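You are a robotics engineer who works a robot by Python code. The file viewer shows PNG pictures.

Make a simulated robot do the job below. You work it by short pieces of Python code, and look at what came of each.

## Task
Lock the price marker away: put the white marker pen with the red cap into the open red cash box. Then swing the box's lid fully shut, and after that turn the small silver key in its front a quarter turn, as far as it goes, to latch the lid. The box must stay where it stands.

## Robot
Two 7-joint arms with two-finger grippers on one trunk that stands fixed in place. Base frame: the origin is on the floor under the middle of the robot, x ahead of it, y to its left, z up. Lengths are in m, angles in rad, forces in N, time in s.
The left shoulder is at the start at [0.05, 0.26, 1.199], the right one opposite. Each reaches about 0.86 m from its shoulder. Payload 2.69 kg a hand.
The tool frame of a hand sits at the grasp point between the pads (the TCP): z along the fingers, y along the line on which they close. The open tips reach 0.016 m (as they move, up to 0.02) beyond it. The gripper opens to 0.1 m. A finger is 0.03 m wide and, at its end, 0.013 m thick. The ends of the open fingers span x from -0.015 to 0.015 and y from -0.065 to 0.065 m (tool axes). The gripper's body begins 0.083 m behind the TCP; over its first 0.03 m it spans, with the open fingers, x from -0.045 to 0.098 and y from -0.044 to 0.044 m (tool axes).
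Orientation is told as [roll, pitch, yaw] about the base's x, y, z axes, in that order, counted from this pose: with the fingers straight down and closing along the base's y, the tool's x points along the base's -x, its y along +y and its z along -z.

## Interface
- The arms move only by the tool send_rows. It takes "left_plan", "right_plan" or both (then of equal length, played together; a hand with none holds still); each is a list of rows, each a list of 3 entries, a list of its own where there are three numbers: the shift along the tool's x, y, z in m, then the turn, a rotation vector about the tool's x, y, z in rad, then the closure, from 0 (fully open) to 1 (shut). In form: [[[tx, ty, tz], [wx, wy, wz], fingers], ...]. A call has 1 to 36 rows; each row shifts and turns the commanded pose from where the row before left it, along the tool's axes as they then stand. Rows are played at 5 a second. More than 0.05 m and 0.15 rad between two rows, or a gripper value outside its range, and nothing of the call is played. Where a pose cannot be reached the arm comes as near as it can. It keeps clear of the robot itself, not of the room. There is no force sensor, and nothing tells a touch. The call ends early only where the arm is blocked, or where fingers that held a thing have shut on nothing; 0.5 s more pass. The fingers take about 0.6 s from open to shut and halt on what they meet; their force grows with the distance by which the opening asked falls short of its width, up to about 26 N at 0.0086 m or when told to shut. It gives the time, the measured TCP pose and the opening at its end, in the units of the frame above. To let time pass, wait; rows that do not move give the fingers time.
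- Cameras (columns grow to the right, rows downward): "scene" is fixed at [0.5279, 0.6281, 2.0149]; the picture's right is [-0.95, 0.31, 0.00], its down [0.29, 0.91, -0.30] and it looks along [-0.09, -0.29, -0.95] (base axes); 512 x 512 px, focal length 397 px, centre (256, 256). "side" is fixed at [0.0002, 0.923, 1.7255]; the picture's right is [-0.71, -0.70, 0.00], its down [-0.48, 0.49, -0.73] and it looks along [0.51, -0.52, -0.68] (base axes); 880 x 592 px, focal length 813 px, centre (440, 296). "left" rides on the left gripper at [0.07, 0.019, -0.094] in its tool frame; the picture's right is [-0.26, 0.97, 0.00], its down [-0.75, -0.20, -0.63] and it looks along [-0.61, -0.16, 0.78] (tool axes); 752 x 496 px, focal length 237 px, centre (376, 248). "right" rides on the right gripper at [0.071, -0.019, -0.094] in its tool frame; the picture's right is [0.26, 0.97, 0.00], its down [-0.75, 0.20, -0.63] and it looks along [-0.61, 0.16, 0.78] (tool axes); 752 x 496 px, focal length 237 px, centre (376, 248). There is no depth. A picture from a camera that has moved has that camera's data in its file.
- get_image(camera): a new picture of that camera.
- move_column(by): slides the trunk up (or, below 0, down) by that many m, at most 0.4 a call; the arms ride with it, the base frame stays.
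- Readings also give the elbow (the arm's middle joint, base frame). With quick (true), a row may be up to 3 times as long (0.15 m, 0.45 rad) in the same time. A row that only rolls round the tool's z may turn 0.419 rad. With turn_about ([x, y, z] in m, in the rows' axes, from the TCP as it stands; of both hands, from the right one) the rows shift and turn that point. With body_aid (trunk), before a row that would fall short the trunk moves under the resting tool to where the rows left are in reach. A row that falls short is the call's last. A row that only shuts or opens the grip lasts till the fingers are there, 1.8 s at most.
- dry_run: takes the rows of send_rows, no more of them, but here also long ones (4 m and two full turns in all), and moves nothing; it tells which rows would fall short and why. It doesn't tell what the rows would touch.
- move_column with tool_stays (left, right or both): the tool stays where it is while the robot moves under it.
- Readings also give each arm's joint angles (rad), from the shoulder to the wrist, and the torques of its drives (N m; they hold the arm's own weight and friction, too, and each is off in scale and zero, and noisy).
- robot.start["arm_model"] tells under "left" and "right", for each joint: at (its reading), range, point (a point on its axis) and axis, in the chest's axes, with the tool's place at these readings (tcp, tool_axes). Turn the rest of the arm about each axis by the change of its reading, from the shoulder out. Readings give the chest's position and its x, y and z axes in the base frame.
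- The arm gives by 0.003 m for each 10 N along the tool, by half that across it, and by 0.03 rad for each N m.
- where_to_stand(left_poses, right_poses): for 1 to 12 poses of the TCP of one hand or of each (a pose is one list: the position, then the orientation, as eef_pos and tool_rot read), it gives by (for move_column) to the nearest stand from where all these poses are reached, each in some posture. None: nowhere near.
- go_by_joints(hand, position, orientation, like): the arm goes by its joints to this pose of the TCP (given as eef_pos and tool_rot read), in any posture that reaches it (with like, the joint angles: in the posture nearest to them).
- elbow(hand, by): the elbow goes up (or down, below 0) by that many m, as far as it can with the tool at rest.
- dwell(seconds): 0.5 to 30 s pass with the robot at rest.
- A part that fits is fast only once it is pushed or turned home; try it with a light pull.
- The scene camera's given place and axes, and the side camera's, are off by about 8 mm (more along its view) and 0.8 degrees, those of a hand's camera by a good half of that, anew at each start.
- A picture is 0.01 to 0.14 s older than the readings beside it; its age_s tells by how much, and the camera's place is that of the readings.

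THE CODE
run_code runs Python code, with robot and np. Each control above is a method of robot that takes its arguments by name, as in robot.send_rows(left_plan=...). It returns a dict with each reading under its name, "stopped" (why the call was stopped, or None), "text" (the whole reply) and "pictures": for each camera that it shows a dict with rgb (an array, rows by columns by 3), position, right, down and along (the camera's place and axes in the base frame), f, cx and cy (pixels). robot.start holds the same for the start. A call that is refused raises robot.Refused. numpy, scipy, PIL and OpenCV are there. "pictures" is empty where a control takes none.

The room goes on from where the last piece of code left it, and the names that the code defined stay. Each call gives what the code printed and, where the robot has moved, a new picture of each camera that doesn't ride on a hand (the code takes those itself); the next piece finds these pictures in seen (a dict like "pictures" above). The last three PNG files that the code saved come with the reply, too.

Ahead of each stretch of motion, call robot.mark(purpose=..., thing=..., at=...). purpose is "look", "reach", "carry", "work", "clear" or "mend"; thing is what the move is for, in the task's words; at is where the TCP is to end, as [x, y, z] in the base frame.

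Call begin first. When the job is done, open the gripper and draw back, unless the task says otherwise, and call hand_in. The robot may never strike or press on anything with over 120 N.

Request:
begin()

```text
The code runs in /workdir/runs/start0.
clock: 0.0
left_eef_pos: [0.2572, 0.2756, 1.399]
left_tool_rot: [0.0, -0.001, 0.0]
left_finger_gap: 0.1004
left_joint angles: [0.037, 2.396, 0.862, 1.716, -0.475, 2.011, -2.339]
left_joint torques: [3.81, 5.48, 3.49, -5.01, 0.0, 0.15, 0.04]
left_elbow: [0.0514, 0.4743, 1.4537]
right_eef_pos: [0.3047, 0.041, 1.3925]
right_tool_rot: [0.002, 0.0, -0.001]
right_finger_gap: 0.0997
right_joint angles: [2.531, 0.017, -1.508, 1.189, -0.656, 1.93, -1.759]
right_joint torques: [9.23, 6.49, 2.01, -4.74, 0.09, -0.05, 0.22]
right_elbow: [0.2379, -0.2417, 1.4682]
trunk travel left (down, up): [-0.257, 0.066]
chest position: [-0.0008, 0.0005, 1.1975]
chest axes: [[1.0, 0.0, 0.0], [0.0, 1.0, 0.0], [0.0, 0.0, 1.0]]
at 0 s; pictures: scene, side
```

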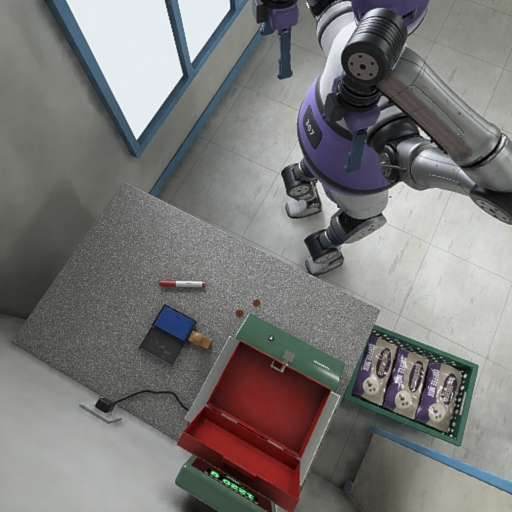

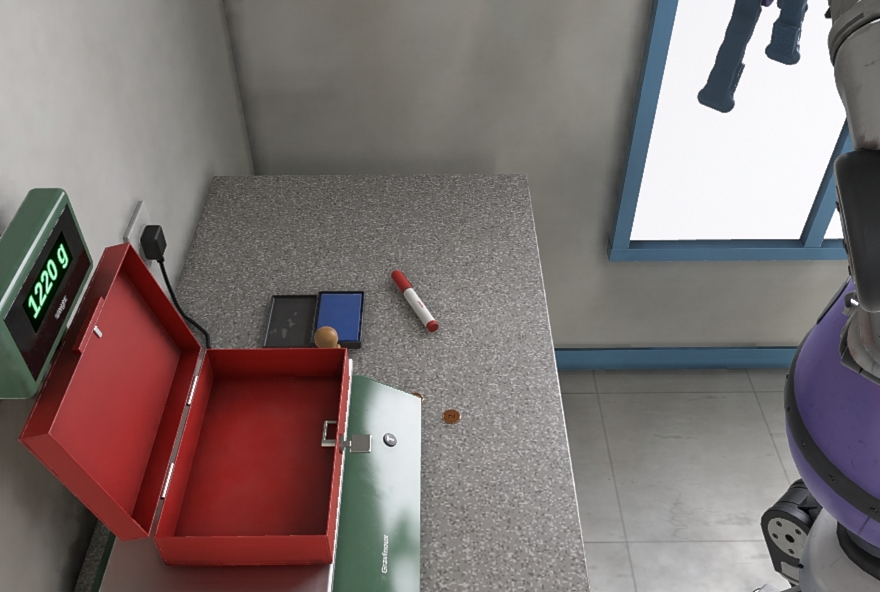

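```python
from PIL import Image
import json
S=robot.start
print(S.keys())
print(S['text'])
for k,p in S['pictures'].items():
    print(k,{a:(b if a!='rgb' else b.shape) for a,b in p.items()})
print(S['arm_model'])
def save(p,name,box=None,s=1):
    im=Image.fromarray(np.asarray(p['rgb']).astype(np.uint8))
    if box: im=im.crop(box)
    if s!=1: im=im.resize((int(im.width*s),int(im.height*s)),Image.BICUBIC)
    im.save(name)
P0=S['pictures']
save(P0['scene'],'a.png',(120,250,380,512),4)
save(P0['side'],'b.png',(0,220,480,592),2.5)
```

```text
dict_keys(['stopped', 'text', 'clock', 'left_eef_pos', 'left_tool_rot', 'left_finger_gap', 'left_joint angles', 'left_joint torques', 'left_elbow', 'right_eef_pos', 'right_tool_rot', 'right_finger_gap', 'right_joint angles', 'right_joint torques', 'right_elbow', 'trunk travel left (down, up)', 'chest position', 'chest axes', 'pictures', 'arm_model'])
clock: 0.0
left_eef_pos: [0.2572, 0.2756, 1.399]
left_tool_rot: [0.0, -0.001, 0.0]
left_finger_gap: 0.1004
left_joint angles: [0.037, 2.396, 0.862, 1.716, -0.475, 2.011, -2.339]
left_joint torques: [3.81, 5.48, 3.49, -5.01, 0.0, 0.15, 0.04]
left_elbow: [0.0514, 0.4743, 1.4537]
right_eef_pos: [0.3047, 0.041, 1.3925]
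right_tool_rot: [0.002, 0.0, -0.001]
right_finger_gap: 0.0997
right_joint angles: [2.531, 0.017, -1.508, 1.189, -0.656, 1.93, -1.759]
right_joint torques: [9.23, 6.49, 2.01, -4.74, 0.09, -0.05, 0.22]
right_elbow: [0.2379, -0.2417, 1.4682]
trunk travel left (down, up): [-0.257, 0.066]
chest position: [-0.0008, 0.0005, 1.1975]
chest axes: [[1.0, 0.0, 0.0], [0.0, 1.0, 0.0], [0.0, 0.0, 1.0]]
scene {'position': array([0.5279, 0.6281, 2.0149]), 'right': array([-0.951 ,  0.3092,  0.    ]), 'down': array([ 0.2945,  0.9058, -0.3047]), 'along': array([-0.0942, -0.2898, -0.9524]), 'f': 397.0, 'cx': 256.0, 'cy': 256.0, 'age_s': 0.05, 'rgb': (512, 512, 3)}
right {'position': array([0.2346, 0.0224, 1.487 ]), 'right': array([-0.2565,  0.9665,  0.001 ]), 'down': array([0.7509, 0.1986, 0.6298]), 'along': array([ 0.6085,  0.1624, -0.7768]), 'f': 236.8, 'cx': 376.0, 'cy': 248.0, 'age_s': 0.03, 'rgb': (496, 752, 3)}
left {'position': array([0.1864, 0.2955, 1.4936]), 'right': array([ 2.568e-01,  9.665e-01, -2.000e-04]), 'down': array([ 0.7497, -0.199 ,  0.6311]), 'along': array([ 0.6099, -0.1622, -0.7757]), 'f': 236.8, 'cx': 376.0, 'cy': 248.0, 'age_s': 0.041, 'rgb': (496, 752, 3)}
side {'position': array([2.0000e-04, 9.2300e-01, 1.7255e+00]), 'right': array([-0.7097, -0.7045,  0.    ]), 'down': array([-0.4824,  0.4859, -0.7288]), 'along': array([ 0.5134, -0.5172, -0.6848]), 'f': 813.3, 'cx': 440.0, 'cy': 296.0, 'age_s': 0.028, 'rgb': (592, 880, 3)}
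{'left': {'at': [0.03595, 2.39686, 0.86272, 1.71618, -0.47456, 2.00992, -2.33822], 'range': [[-1.15192, 2.96706], [-0.40143, 2.56563], [-2.56563, 2.56563], [0.03491, 2.51327], [-2.86234, 2.86234], [-2.00713, 2.00713], [-3.00197, 3.00197]], 'point': [[0.05, 0.1914, 0.0], [0.05, 0.26, 0.0], [0.0474, 0.3271, 0.0727], [0.0539, 0.4725, 0.2532], [0.1196, 0.4177, 0.3129], [0.2564, 0.2761, 0.4056], [0.2564, 0.276, 0.3506]], 'axis': [[0.0, -1.0, 0.0], [0.9994, 0.0, 0.0359], [0.0264, -0.6778, -0.7348], [0.7749, 0.4782, -0.4133], [-0.6287, 0.6508, -0.4257], [0.7192, 0.6949, 0.0001], [-0.0005, 0.0004, 1.0]], 'slides': [False, False, False, False, False, False, False], 'tcp': [0.2565, 0.276, 0.2006], 'tool_axes': [[-1.0, -0.0008, -0.0005], [-0.0008, 1.0, -0.0004], [0.0005, -0.0004, -1.0]]}, 'right': {'at': [2.53125, 0.0178, -1.50831, 1.18805, -0.65694, 1.92964, -1.75912], 'range': [[-1.15192, 2.96706], [-0.40143, 2.56563], [-2.56563, 2.56563], [0.03491, 2.51327], [-2.86234, 2.86234], [-2.00713, 2.00713], [-3.00197, 3.00197]], 'point': [[0.05, -0.1914, 0.0], [0.05, -0.26, 0.0], [0.1067, -0.2618, 0.0811], [0.2383, -0.2459, 0.2714], [0.2673, -0.1596, 0.3223], [0.3056, 0.0404, 0.399], [0.3056, 0.0404, 0.344]], 'axis': [[0.0, -1.0, 0.0], [0.8194, 0.0, -0.5732], [0.5731, -0.0179, 0.8193], [-0.8185, -0.0624, 0.5712], [0.1761, 0.919, 0.3527], [-0.9821, 0.1883, -0.0004], [0.0007, 0.0014, -1.0]], 'slides': [False, False, False, False, False, False, False], 'tcp': [0.3057, 0.0407, 0.194], 'tool_axes': [[-1.0, 0.0011, -0.0007], [0.0011, 1.0, 0.0014], [0.0007, 0.0014, -1.0]]}}
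at 0 s; pictures: a.png, b.png
```

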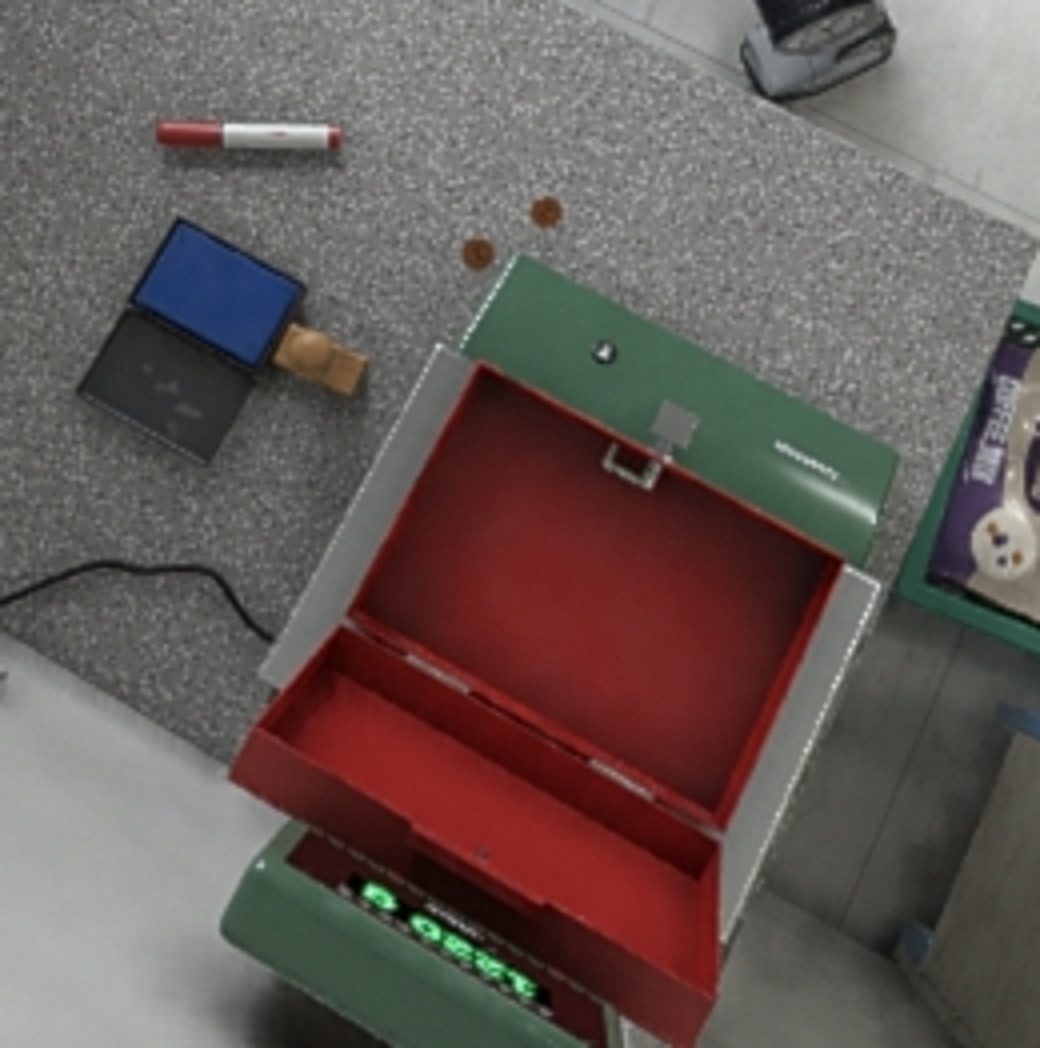

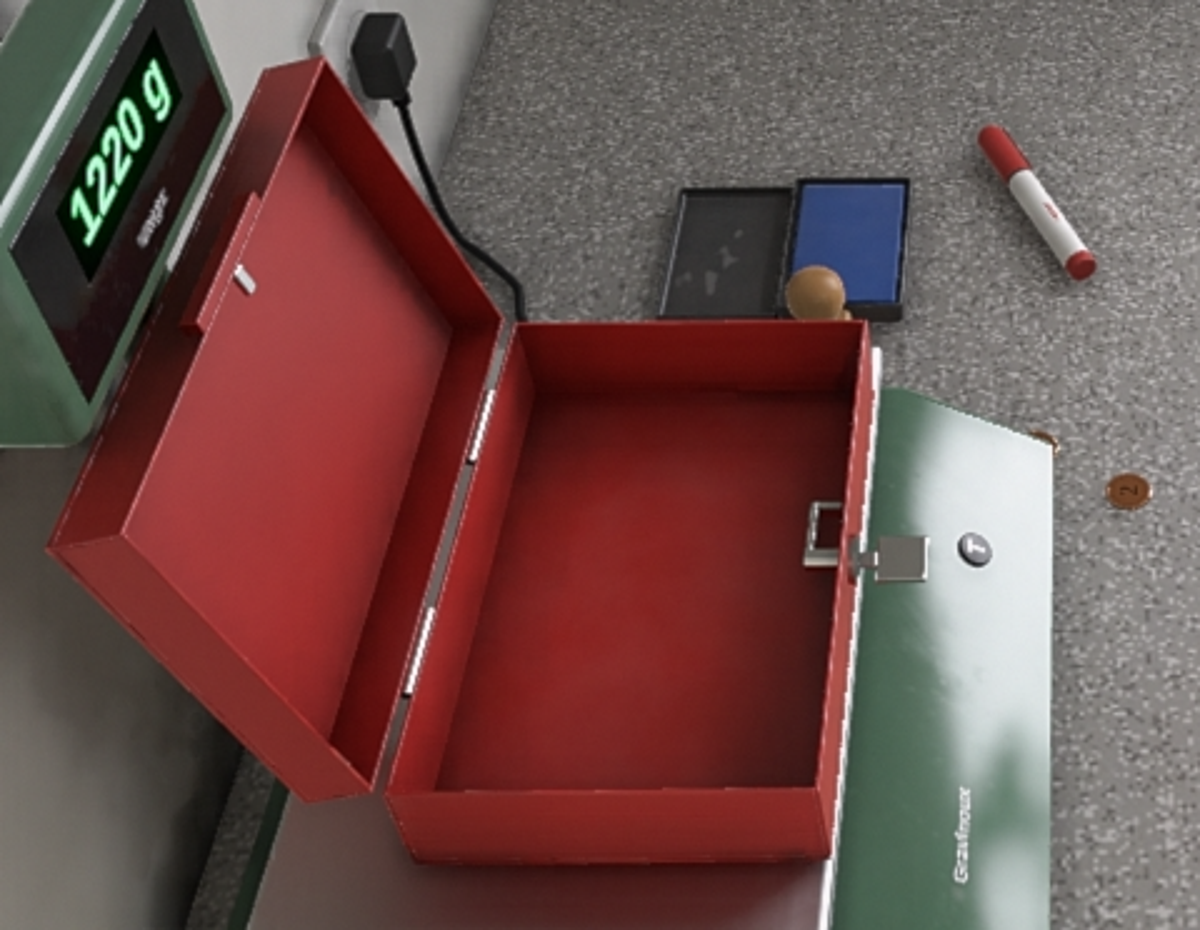

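```python
save(P0['left'],'a.png',None,2)
save(P0['right'],'b.png',None,2)
```

```text
at 0 s; pictures: a.png, b.png
```

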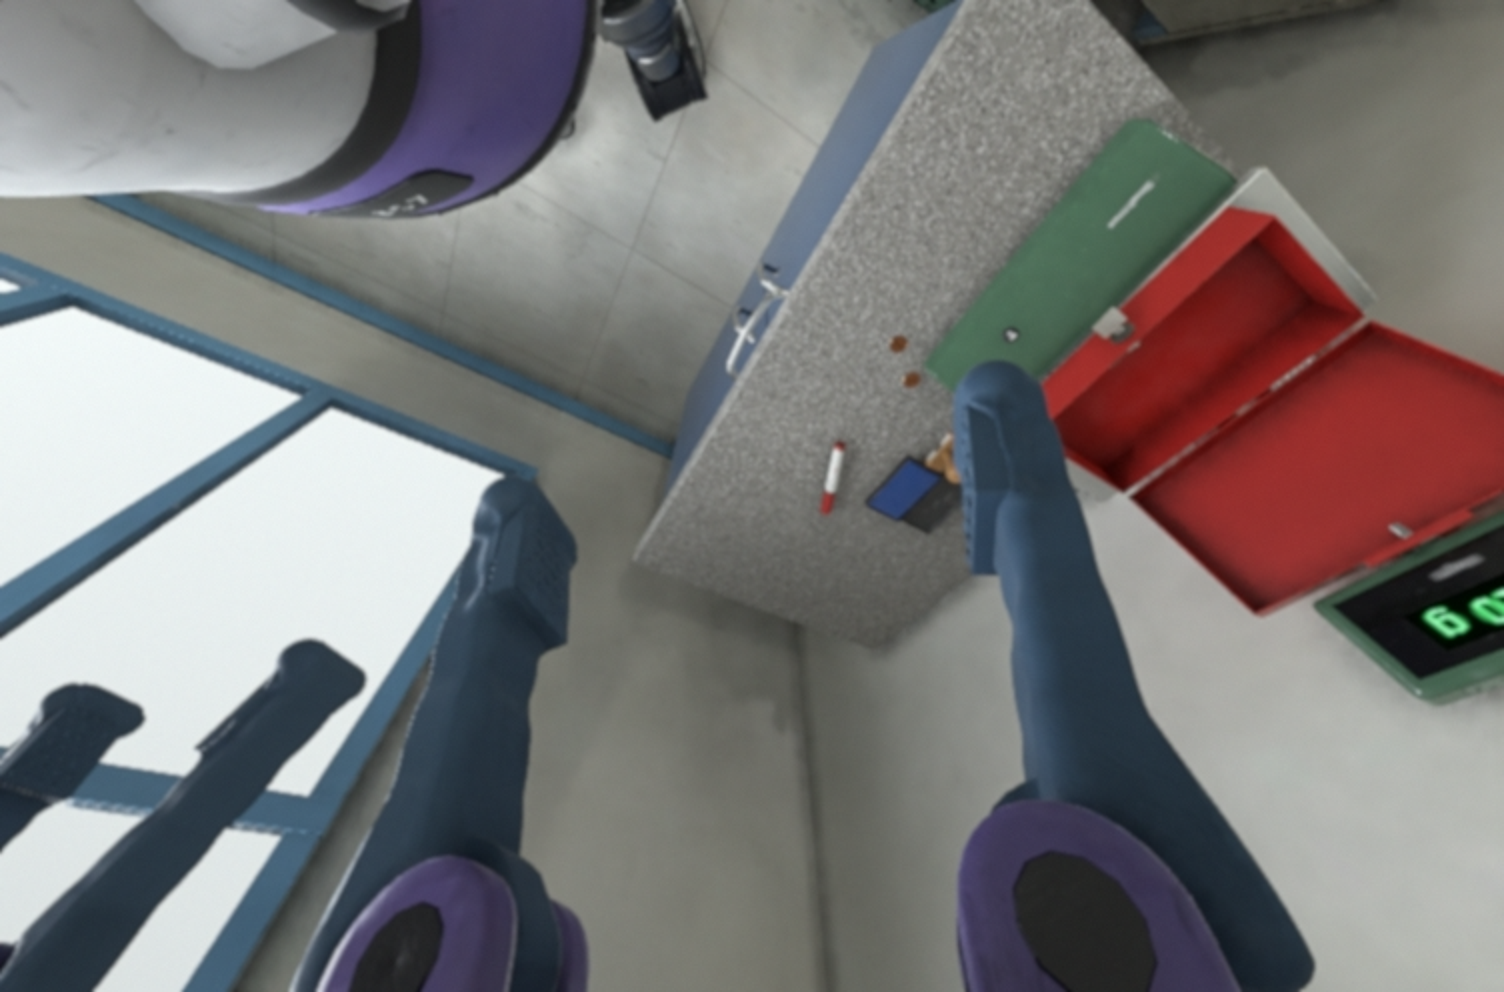

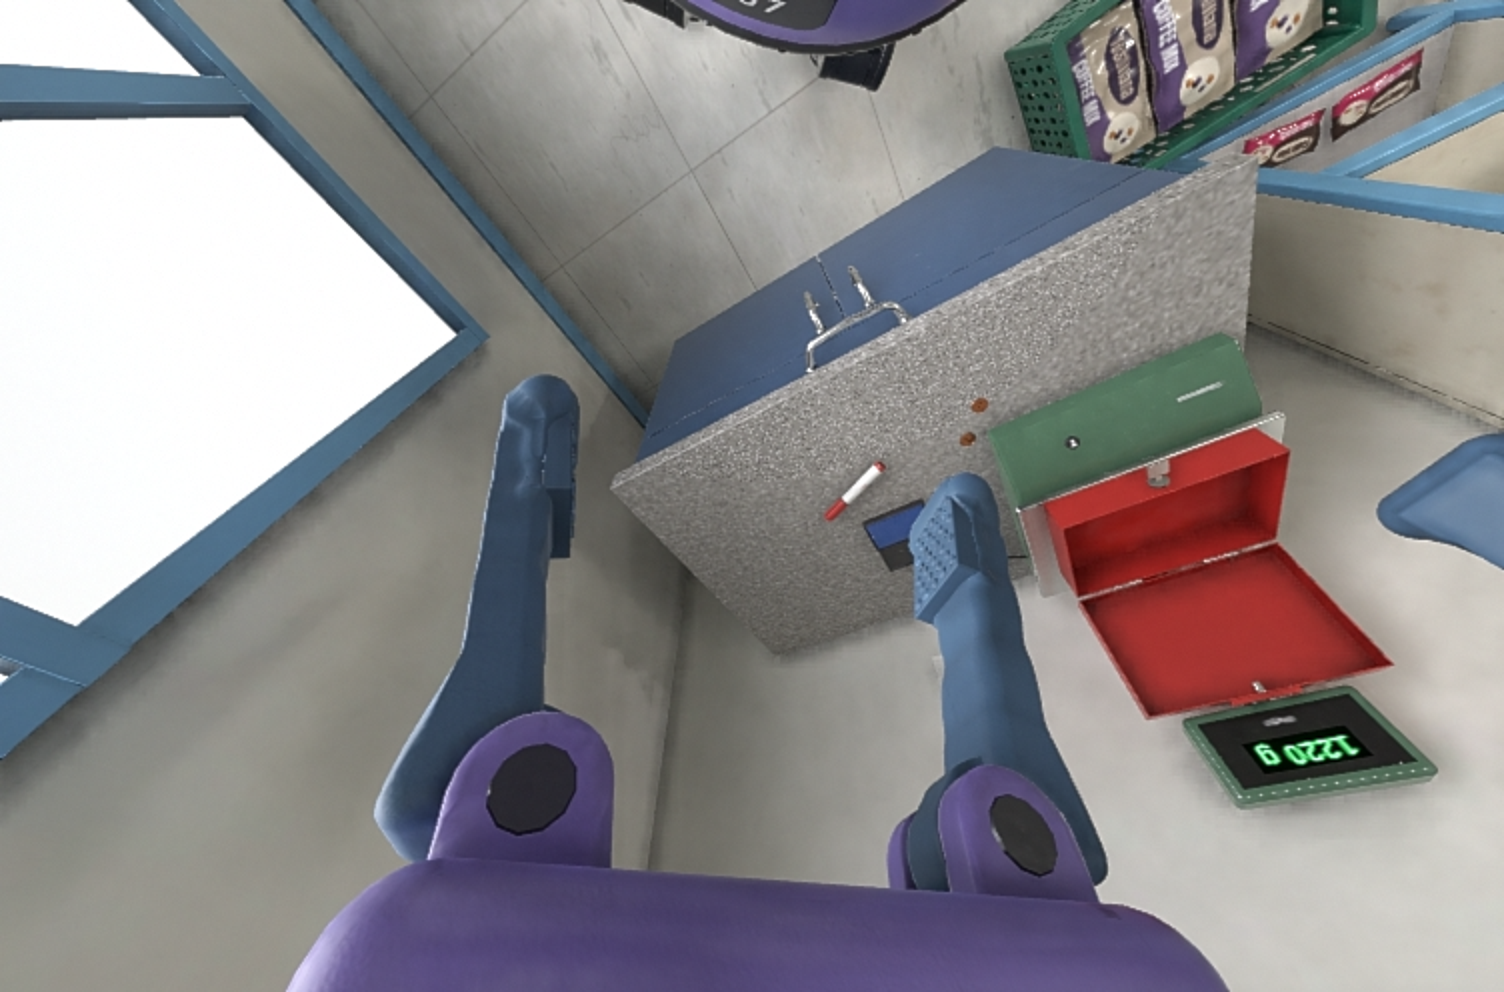

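```python
from scipy.spatial.transform import Rotation as Rot
np.set_printoptions(precision=4,suppress=True,linewidth=160)
def ray(p,u,v):
    d=np.array(p['along'])+np.array(p['right'])*(u-p['cx'])/p['f']+np.array(p['down'])*(v-p['cy'])/p['f']
    return np.array(p['position']),d/np.linalg.norm(d)
def proj(p,X):
    d=np.array(X)-np.array(p['position'])
    z=d@np.array(p['along'])
    return np.array([p['cx']+p['f']*(d@np.array(p['right']))/z,p['cy']+p['f']*(d@np.array(p['down']))/z])
def tri(obs):
    A=np.zeros((3,3));b=np.zeros(3)
    for p,u,v in obs:
        o,d=ray(p,u,v);M=np.eye(3)-np.outer(d,d);A+=M;b+=M@o
    X=np.linalg.solve(A,b)
    return X,[np.round(proj(p,X)-[u,v],1) for p,u,v in obs]
def onz(p,u,v,z):
    o,d=ray(p,u,v);return o+d*(z-o[2])/d[2]
sc=lambda u,v:(P0['scene'],120+u/4,250+v/4)
sd=lambda u,v:(P0['side'],u/2.5,220+v/2.5)
L=lambda u,v:(P0['left'],u/2,v/2)
R=lambda u,v:(P0['right'],u/2,v/2)
OBS={
 'FR':[sc(479,363),sd(866,321),L(1052,419),R(1061,528)],
 'FL':[sc(843,558),sd(818,791),L(1274,216),R(1288,448)],
 'BR':[sc(349,615),sd(517,323),R(1080,596)],
 'BL':[sc(722,826),sd(386,794),L(1368,315),R(1279,540)],
 'lidR':[sc(253,730),sd(322,58),L(1258,614),R(1148,718)],
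 'lidL':[sc(714,993),sd(125,537),R(1393,664)],
 'lidRtop':[sc(229,775),sd(265,70)],
 'lidLtop':[sd(48,549),sc(697,1050)],
 'key':[sc(675,424),sd(902,559),L(1111,323),R(1158,470)],
 'cap':[sc(157,132),sd(986,128),L(826,513),R(828,518)],
 'end':[sc(341,138),sd(1084,270),L(840,443),R(884,465)],
 'coin':[sc(546,212),sd(1129,491),L(898,343),R(980,405)],
 'coin2':[sc(478,254),L(911,380),R(967,439)],
 'btn':[sc(604,352),sd(975,548),L(1011,335),R(1073,442)],
 'tabcorner':[(P0['scene'],124.5,183),(P0['side'],527,175),L(636,559),R(613,487)],
}
for k,o in OBS.items():
    print(k,*tri(o))
```

```text
FR [0.5358 0.5342 1.03  ] [array([1.2, 4.7]), array([ 2.9, -1.5]), array([-7.9,  3.8]), array([ 4.4, -0.8])]
FL [0.3664 0.7035 1.0268] [array([0.4, 3.2]), array([ 3.1, -4.8]), array([-3.8, -0.6]), array([ 1.5, -0. ])]
BR [0.6534 0.6447 1.0269] [array([-0.3,  3.9]), array([ 6. , -3.3]), array([-0.2, -0.8])]
BL [0.4814 0.8187 1.032 ] [array([1.7, 5.1]), array([ 4.7, -8.3]), array([-4.1, -0.5]), array([ 0.6, -0.7])]
lidR [0.6907 0.6795 1.193 ] [array([-0.5,  5.5]), array([ 4.7, -8.1]), array([-5.2, -3.6]), array([2.2, 0.2])]
lidL [0.5169 0.8517 1.1861] [array([1. , 4.9]), array([ 6.8, -6.6]), array([-1.1, -2. ])]
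lidRtop [0.7108 0.6953 1.1743] [array([-0.8,  5. ]), array([ 8.8, -0.9])]
lidLtop [0.5334 0.8719 1.1762] [array([ 9. , -1.3]), array([0. , 4.3])]
key [0.4364 0.6    1.0106] [array([-0.8,  3.5]), array([ 3.4, -5.7]), array([-1.7, -1.7]), array([ 1.3, -0.6])]
cap [0.7189 0.2848 0.8885] [array([-2.2,  3.4]), array([ 7. , -5.1]), array([ 0.6, -2.7]), array([0. , 0.5])]
end [0.5917 0.3286 0.8851] [array([-1.9,  3. ]), array([ 5.7, -5.7]), array([ 1.2, -2.3]), array([-0.3, -0.6])]
coin [0.465  0.424  0.8739] [array([-1.6,  2.7]), array([ 4.7, -4.4]), array([ 0.7, -1.6]), array([ 0.1, -0.8])]
coin2 [0.5175 0.4322 0.8867] [array([-1.3, -0.3]), array([-0.4, -1. ]), array([1. , 0.2])]
btn [0.4597 0.5382 0.9371] [array([-1.1,  3.1]), array([ 4.1, -4.8]), array([-0.4, -1.9]), array([ 0.4, -0.4])]
tabcorner [ 0.7479 -0.0719  0.8817] [array([-2.5,  2.5]), array([ 6.8, -5.3]), array([ 1.1, -2.3]), array([0.5, 0. ])]
at 0 s; pictures: none, as the robot has not moved
```

```python
save(P0['right'],'a.png',(400,160,730,410),4)
save(P0['left'],'b.png',(400,50,752,350),4)
save(P0['side'],'c.png',(300,400,420,480),10)
```

```text
at 0 s; pictures: a.png, b.png, c.png
```

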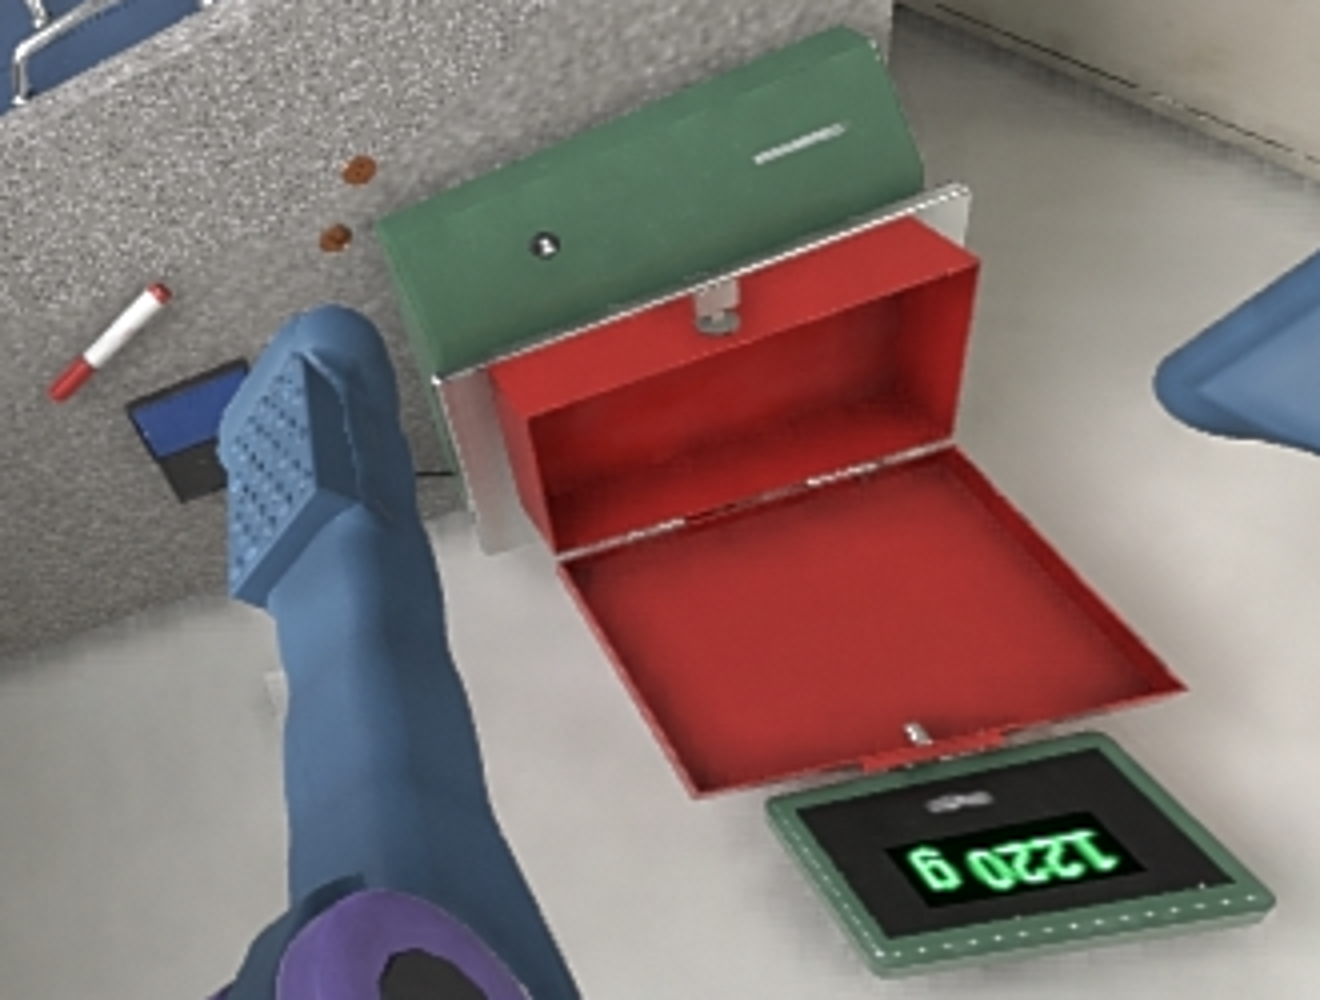

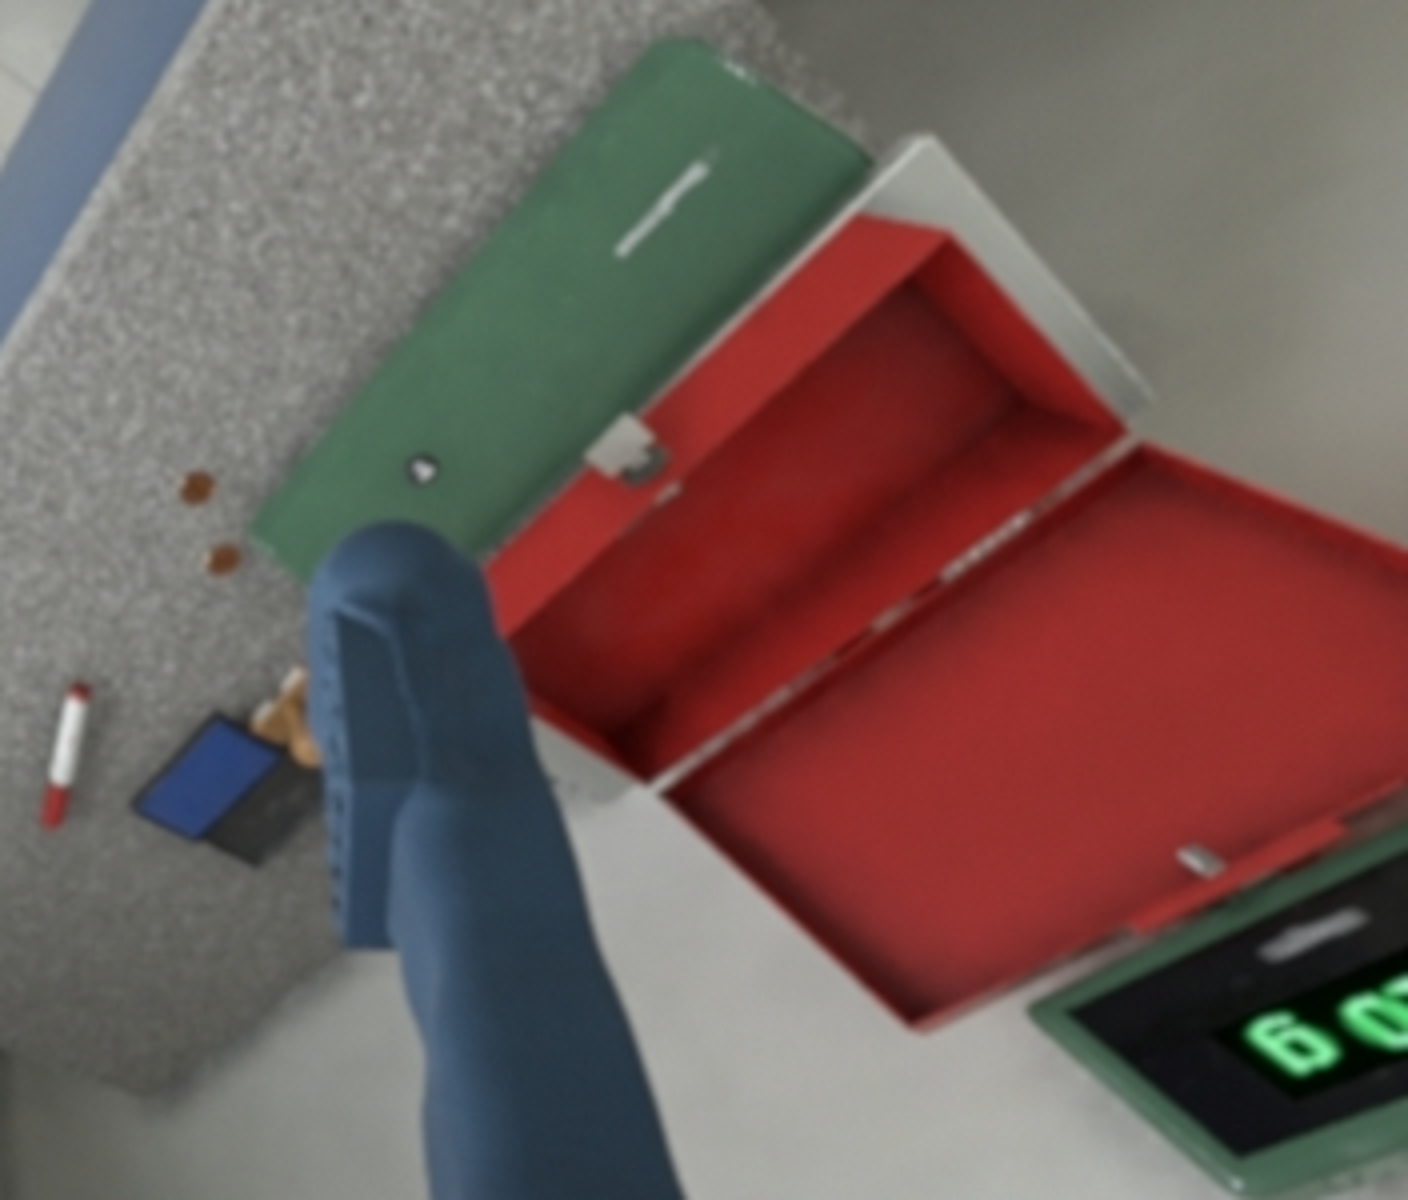

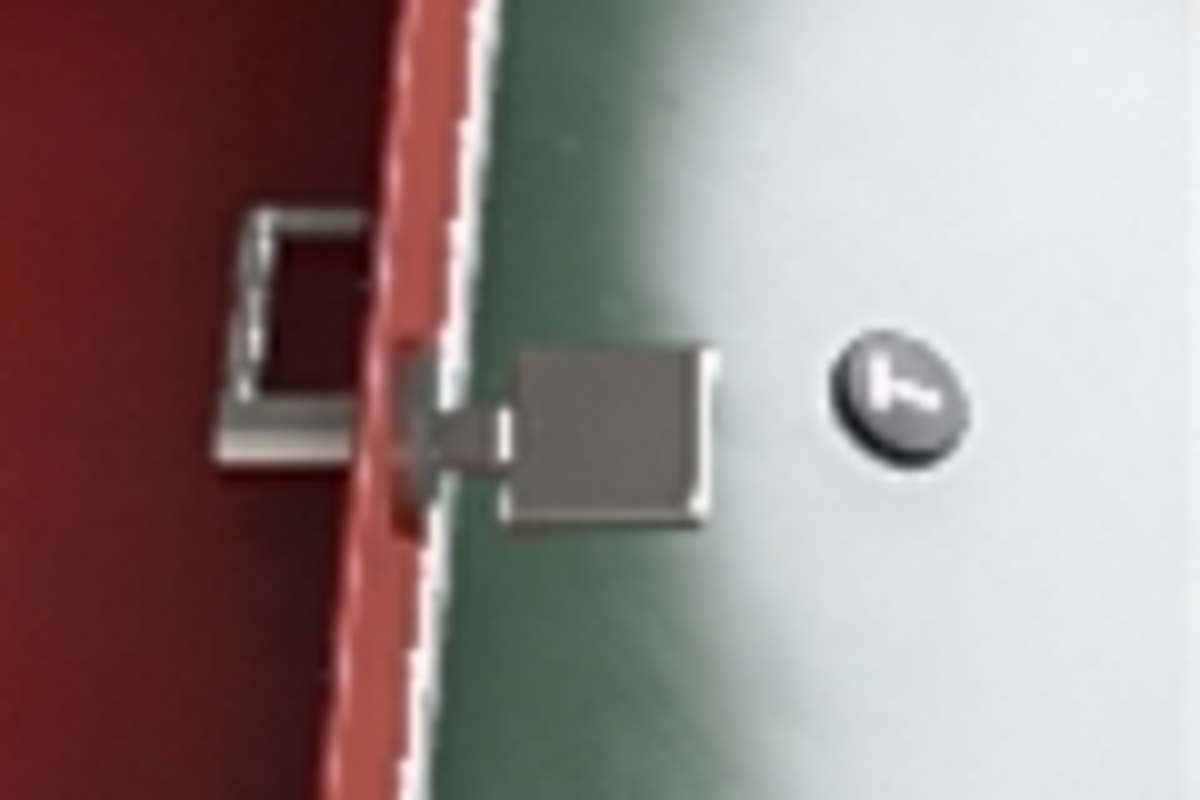

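```python
from scipy.optimize import least_squares
for k in P0: P0[k]['name']=k
R4=lambda u,v:(P0['right'],400+u/4,160+v/4)
L4=lambda u,v:(P0['left'],400+u/4,50+v/4)
OBS={
 'FR':[sc(479,363),sd(866,321),R4(527,416)],
 'FL':[sc(843,558),sd(819,790),L4(948,233),R4(979,262)],
 'BR':[sc(349,615),sd(517,323),R4(556,553),L4(648,785)],
 'BL':[sc(722,826),sd(386,794),L4(1131,432),R4(954,439)],
 'FLb':[sd(830,857),L4(858,211),R4(908,216)],
 'lidR':[sc(253,730),sd(322,58),L4(918,1034),R4(696,799)],
 'lidL':[sc(714,993),sd(125,537),R4(1188,688)],
 'lidRtop':[sc(229,775),sd(265,70)],
 'key':[sc(675,424),sd(902,558),L4(620,445)],
 'cap':[sc(157,132),sd(986,128),L4(50,827),R4(54,397)],
 'end':[sc(341,138),sd(1082,266),L4(81,687),R4(166,289)],
 'coin':[sc(546,212),sd(1129,491),L4(197,487),R4(360,170)],
 'coin2':[sc(478,254),L4(223,559),R4(335,238)],
 'btn':[sc(604,352),sd(976,548),L4(423,469),R4(545,245)],
 'tabcorner':[(P0['scene'],124.5,183),(P0['side'],527,175),L(636,559),R(613,487)],
 'pad1':[sc(179,218),sd(910,179),L4(130,805),R4(125,406)],
 'pad2':[sc(77,391),sd(680,188),L4(257,867),R4(181,502)],
 'platFL':[sc(881,583),L4(930,134),R4(969,187)],
 'platFR':[sc(440,344),sd(880,348),R4(434,381)],
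 'catch':[sd(245,279),L4(1200,860),R4(917,735)],
 'lipR':[sd(254,192),L4(1134,932),R4(864,770)],
 'lipL':[sd(188,326),L4(1345,830),R4(1004,741)],
 'dispBR':[sd(228,113),L4(1068,1015),R4(797,810)],
 'dispTR':[L4(1240,1159),R4(888,936)],
 'dispBL':[sd(89,402),R4(1098,748)],
 'dispTL':[sd(10,247),R4(1234,883)],
}
CN=['scene','side','left','right']
CAL={k:np.zeros(6) for k in CN}
def cor(p,c=None):
    if c is None: c=CAL[p['name']]
    M=np.array([p['right'],p['down'],p['along']]).T
    U,_,Vt=np.linalg.svd(M);M=U@Vt
    M2=M@Rot.from_rotvec(c[3:]).as_matrix()
    q=dict(p);q['position']=np.array(p['position'])+M@c[:3]
    q['right'],q['down'],q['along']=M2.T
    return q
def BA(OBS,extra=None,verbose=True):
    keys=list(OBS)
    X0=np.array([tri([(cor(p),u,v) for p,u,v in OBS[k]])[0] for k in keys])
    def res(x):
        C={k:x[6*i:6*i+6] for i,k in enumerate(CN)}
        X=dict(zip(keys,x[24:].reshape(-1,3)))
        r=[];cache={}
        for k in keys:
            for p,u,v in OBS[k]:
                if id(p) not in cache: cache[id(p)]=cor(p,C[p['name']])
                r+=list((proj(cache[id(p)],X[k])-[u,v])/0.6)
        for k in CN:
            s=1 if k in('scene','side') else 0.55
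            r+=list(C[k][:3]/(np.array([.006,.006,.01])*s))+list(C[k][3:]/(0.011*s))
        for a,b in [('FR','FL'),('FR','BR'),('FR','BL'),('lidR','lidL'),('coin','coin2'),('platFL','platFR')]:
            r.append((X[a][2]-X[b][2])/0.001)
        r.append((X['coin'][2]-0.002-X['tabcorner'][2])/0.001)
        if extra: r+=extra(X,C)
        return np.array(r)
    s=least_squares(res,np.r_[np.concatenate([CAL[k] for k in CN]),X0.ravel()],loss='soft_l1',f_scale=2)
    for i,k in enumerate(CN): CAL[k]=s.x[6*i:6*i+6]
    X=dict(zip(keys,s.x[24:].reshape(-1,3)))
    cov=np.linalg.inv(s.jac.T@s.jac);sig=np.sqrt(np.diag(cov))[24:].reshape(-1,3)
    if verbose:
        for k in CN: print(k,CAL[k])
        for i,k in enumerate(keys): print(k,X[k],sig[i],[round(float(np.linalg.norm(proj(cor(p),X[k])-[u,v])),1) for p,u,v in OBS[k]])
    return X
X=BA(OBS)
save(P0['side'],'a.png',(0,170,200,470),4)
save(P0['side'],'b.png',(670,0,830,130),6)
save(P0['scene'],'c.png',(250,0,400,190),6)
```

```text
scene [ 0.0032 -0.0031 -0.0084 -0.0071 -0.0088 -0.0112]
side [-0.0004 -0.008   0.0005 -0.0003  0.0076  0.0017]
left [ 0.0027 -0.0022  0.0111  0.0075 -0.0007 -0.0001]
right [-0.0009 -0.0002 -0.0043  0.0004 -0.0016 -0.0017]
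FR [0.5394 0.5268 1.0303] [0.0045 0.0039 0.0057] [0.5, 0.3, 0.4]
FL [0.3664 0.6998 1.0301] [0.0039 0.0047 0.0057] [0.3, 0.3, 0.2, 0.3]
BR [0.6549 0.6426 1.0302] [0.0052 0.0046 0.0058] [0.7, 0.3, 0.4, 0.2]
BL [0.4823 0.8165 1.0303] [0.0044 0.0056 0.0057] [0.7, 0.3, 0.4, 0.6]
FLb [0.3656 0.7003 0.9804] [0.004  0.0048 0.006 ] [0.1, 0.4, 0.5]
lidR [0.6907 0.678  1.1924] [0.0052 0.0047 0.0049] [0.4, 1.1, 1.7, 1.3]
lidL [0.5154 0.8501 1.1917] [0.0043 0.0057 0.0049] [0.4, 0.2, 0.1]
lidRtop [0.7092 0.695  1.1844] [0.0054 0.0049 0.0052] [0.2, 0.1]
key [0.436  0.597  1.0118] [0.0041 0.0042 0.0059] [0.2, 0.1, 0.1]
cap [0.7228 0.2826 0.8842] [0.0062 0.0037 0.0071] [0.4, 0.4, 0.5, 0.3]
end [0.5938 0.3271 0.8844] [0.0053 0.0035 0.007 ] [0.2, 0.4, 0.5, 0.4]
coin [0.4651 0.4222 0.8749] [0.0045 0.0036 0.007 ] [0.1, 0.1, 0.1, 0.3]
coin2 [0.5215 0.4363 0.8748] [0.0049 0.0038 0.0071] [0.2, 0.2, 0.0]
btn [0.4593 0.5356 0.9387] [0.0043 0.004  0.0064] [0.2, 0.2, 0.2, 0.1]
tabcorner [ 0.7547 -0.0781  0.8729] [0.0069 0.005  0.0072] [0.4, 0.5, 0.7, 0.4]
pad1 [0.7211 0.3482 0.8834] [0.0061 0.0037 0.0071] [0.2, 0.8, 0.8, 1.1]
pad2 [0.8198 0.4483 0.8794] [0.0068 0.0042 0.0072] [0.7, 0.3, 0.1, 0.2]
platFL [0.3418 0.7252 0.9747] [0.004  0.0052 0.0062] [0.5, 0.3, 0.2]
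platFR [0.5629 0.5023 0.9746] [0.0048 0.0039 0.0061] [0.3, 0.1, 0.4]
catch [0.6024 0.762  1.1851] [0.0047 0.0052 0.0049] [0.1, 0.4, 0.3]
lipR [0.6296 0.7399 1.1969] [0.0048 0.005  0.0049] [0.1, 0.3, 0.2]
lipL [0.5825 0.7913 1.1966] [0.0046 0.0053 0.0049] [0.4, 0.6, 0.6]
dispBR [0.6714 0.7263 1.2039] [0.0051 0.005  0.0049] [0.7, 1.4, 0.4]
dispTR [0.6737 0.727  1.2769] [0.0058 0.006  0.0048] [0.3, 0.4]
dispBL [0.5656 0.8338 1.2043] [0.0046 0.0056 0.005 ] [0.1, 0.4]
dispTL [0.566  0.8336 1.2782] [0.0045 0.0055 0.0046] [0.1, 0.2]
at 0 s; pictures: a.png, b.png, c.png
```

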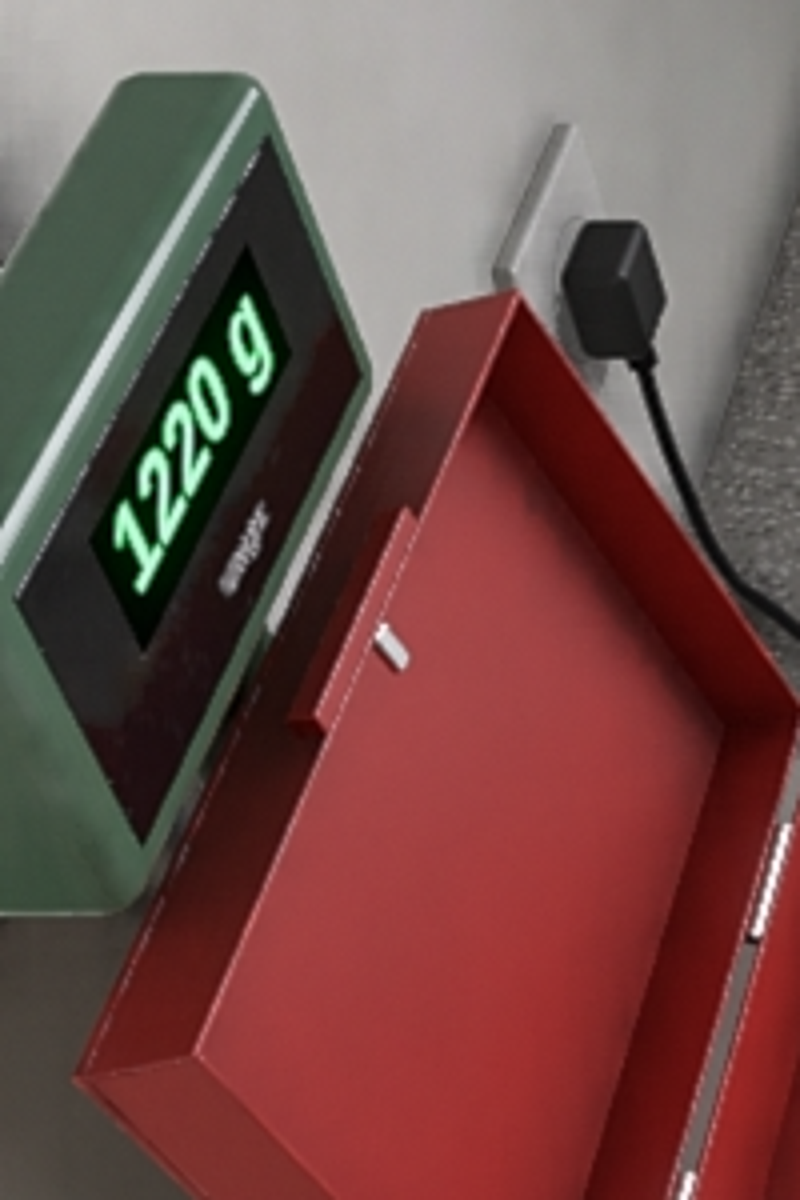

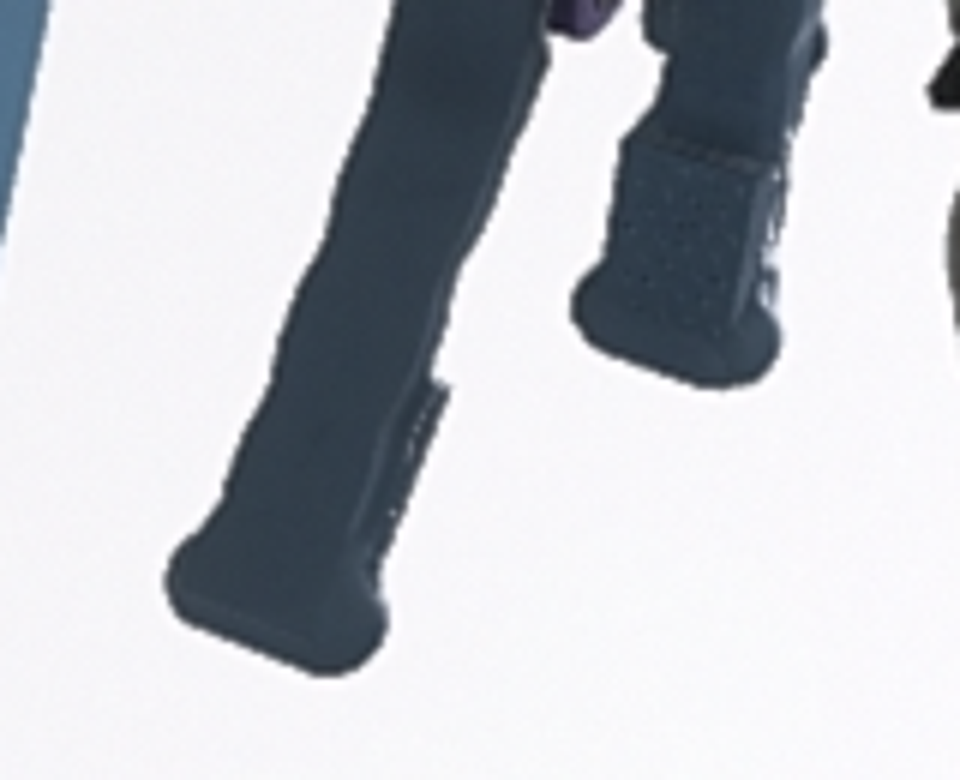

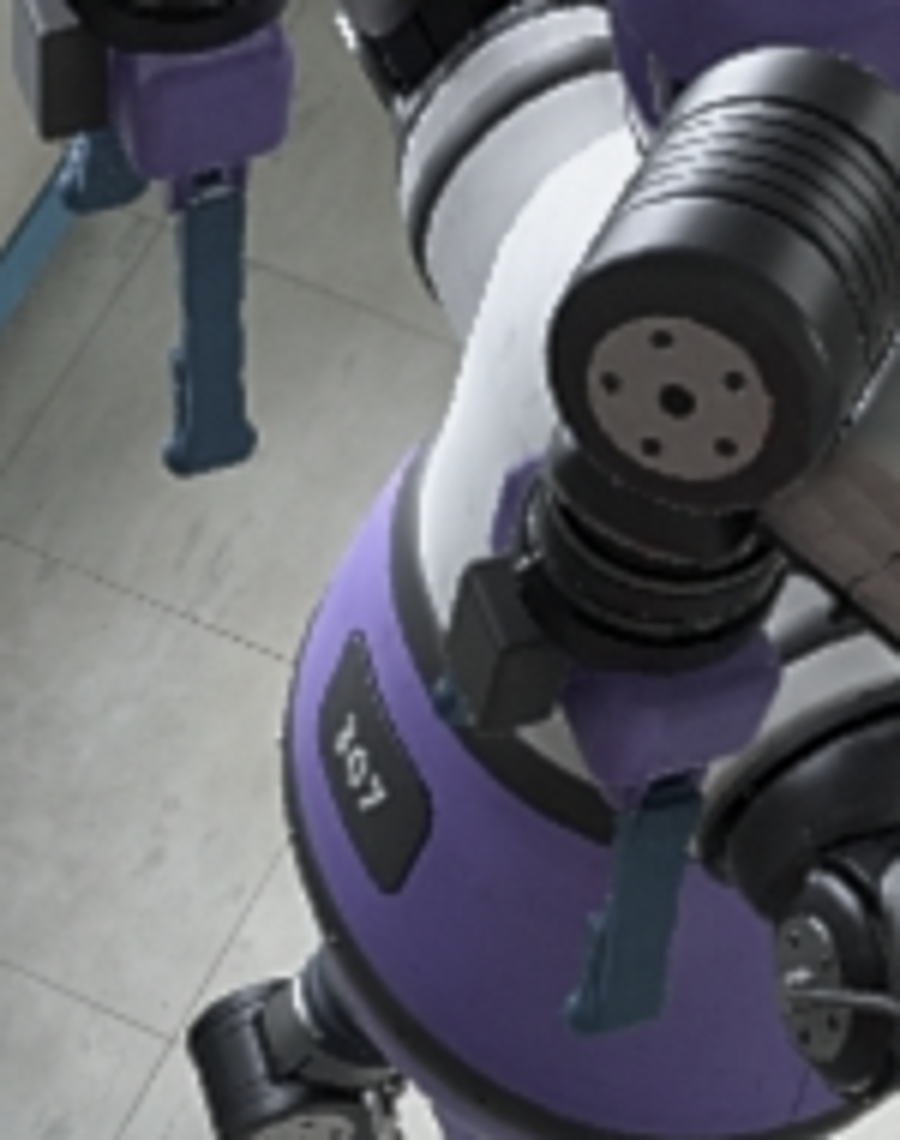

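```python
from scipy.interpolate import CubicSpline,PchipInterpolator
from scipy.spatial.transform import Slerp
R0=np.diag([-1.,1,-1])
def R_of(rpy): return Rot.from_euler('xyz',rpy).as_matrix()@R0
def rpy_of(R): return Rot.from_matrix(R@R0).as_euler('xyz')
def Rdown(yaw_deg): return R_of([0,0,np.radians(yaw_deg)])
def rows_from(poses,p0,Ra):
    rows=[]
    for p,Rb,g in poses:
        rows.append([list(map(float,Ra.T@(p-p0))),list(map(float,Rot.from_matrix(Ra.T@Rb).as_rotvec())),float(np.clip(g,0,1))])
        p0,Ra=p,Rb
    return rows
def ease(N,a=0.25):
    t=np.linspace(0,1,1001);v=np.minimum(1,np.minimum(t,1-t)/a);v=0.5-0.5*np.cos(np.pi*v)+0.08
    s=np.r_[0,np.cumsum((v[1:]+v[:-1])/2)];s/=s[-1]
    return np.interp(np.arange(1,N+1)/N,t,s)
def bez(P,s):
    P=[np.array(p,float) for p in P]
    while len(P)>1: P=[a*(1-s)+b*s for a,b in zip(P[:-1],P[1:])]
    return P[0]
def bez_arc(P):
    u=np.linspace(0,1,400);Q=np.array([bez(P,x) for x in u]);l=np.r_[0,np.cumsum(np.linalg.norm(np.diff(Q,axis=0),axis=1))]
    return lambda s:bez(P,np.interp(s*l[-1],l,u))
def slerp(Ra,Rb,s): return Ra@Rot.from_rotvec(s*Rot.from_matrix(Ra.T@Rb).as_rotvec()).as_matrix()
def lim(rows): return max(np.linalg.norm(r[0]) for r in rows),max(np.linalg.norm(r[1]) for r in rows),len(rows)
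cmd=dict(p=np.array(S['left_eef_pos']),R=R_of(S['left_tool_rot']),g=0.)
mk=(X['cap']+X['end'])/2;d=X['cap']-X['end'];myaw=180+np.degrees(np.arctan2(d[1],d[0]));print(mk,myaw,np.linalg.norm(d))
pre=np.array([mk[0],mk[1],0.96])
f=bez_arc([cmd['p'],[0.55,0.30,1.30],pre+[0,0,0.17],pre])
poses=[(f(s),slerp(cmd['R'],Rdown(myaw),s),0.5*s) for s in ease(25,0.2)]
rows=rows_from(poses,cmd['p'],cmd['R']);print(lim(rows))
r=robot.dry_run(left_plan=rows);print(r)
nv=np.array([1,1,0])/2**.5;mv=np.array([1,-1,0])/2**.5;zv=np.array([0,0,1.])
def Rp(pitch,roll=0,yaw=0):
    a=np.radians(pitch);z=nv*np.cos(a)-zv*np.sin(a);x=mv
    return Rot.from_euler('z',yaw,degrees=True).as_matrix()@np.array([x,np.cross(z,x),z]).T@Rot.from_euler('z',roll,degrees=True).as_matrix()
def W(n,m,z): return nv*n+mv*m+zv*z
def pose(p,R): return list(map(float,p))+list(map(float,rpy_of(R)))
for nm,ps in dict(marker=pose([mk[0],mk[1],0.895],Rdown(myaw)),box=pose(W(0.83,-0.113,1.0),Rp(90)),box80=pose(W(0.83,-0.113,1.0),Rp(80)),
    lid40=pose(W(0.98,-0.22,1.17),Rp(40)),lid45=pose(W(0.98,-0.22,1.17),Rp(45)),lid50=pose(W(0.98,-0.22,1.17),Rp(50)),lid55=pose(W(0.98,-0.22,1.17),Rp(55)),
    key=pose(W(0.725,-0.113,1.012),Rp(0)),key2=pose(W(0.725,-0.113,1.012),Rp(0,-89))).items():
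    print(nm,robot.where_to_stand(left_poses=[ps])['text'])
```

```text
[0.6583 0.3048 0.8843] 160.9753408012145 0.1364077732532991
(np.float64(0.03135222029617608), np.float64(0.13792335153016275), 25)
{'stopped': None, 'text': 'left hand would fall short: row 17, 18, 19, 20, 21, 22, 24 (row 17: joint 1, 2 at its end (1 is at the shoulder); short by 0.011 m and 0.052 rad; another posture of the arm reaches the last pose; with body_aid the robot looks for a place from which the rows are in reach)', 'left hand would fall short': 'row 17, 18, 19, 20, 21, 22, 24 (row 17: joint 1, 2 at its end (1 is at the shoulder); short by 0.011 m and 0.052 rad; another posture of the arm reaches the last pose; with body_aid the robot looks for a place from which the rows are in reach)', 'pictures': {}}
marker by: -0.1
box by: 0.0
box80 by: 0.0
lid40 by: 0.0
lid45 by: None
lid50 by: None
lid55 by: None
key by: 0.0
key2 by: 0.0
at 0 s; pictures: scene, side
```

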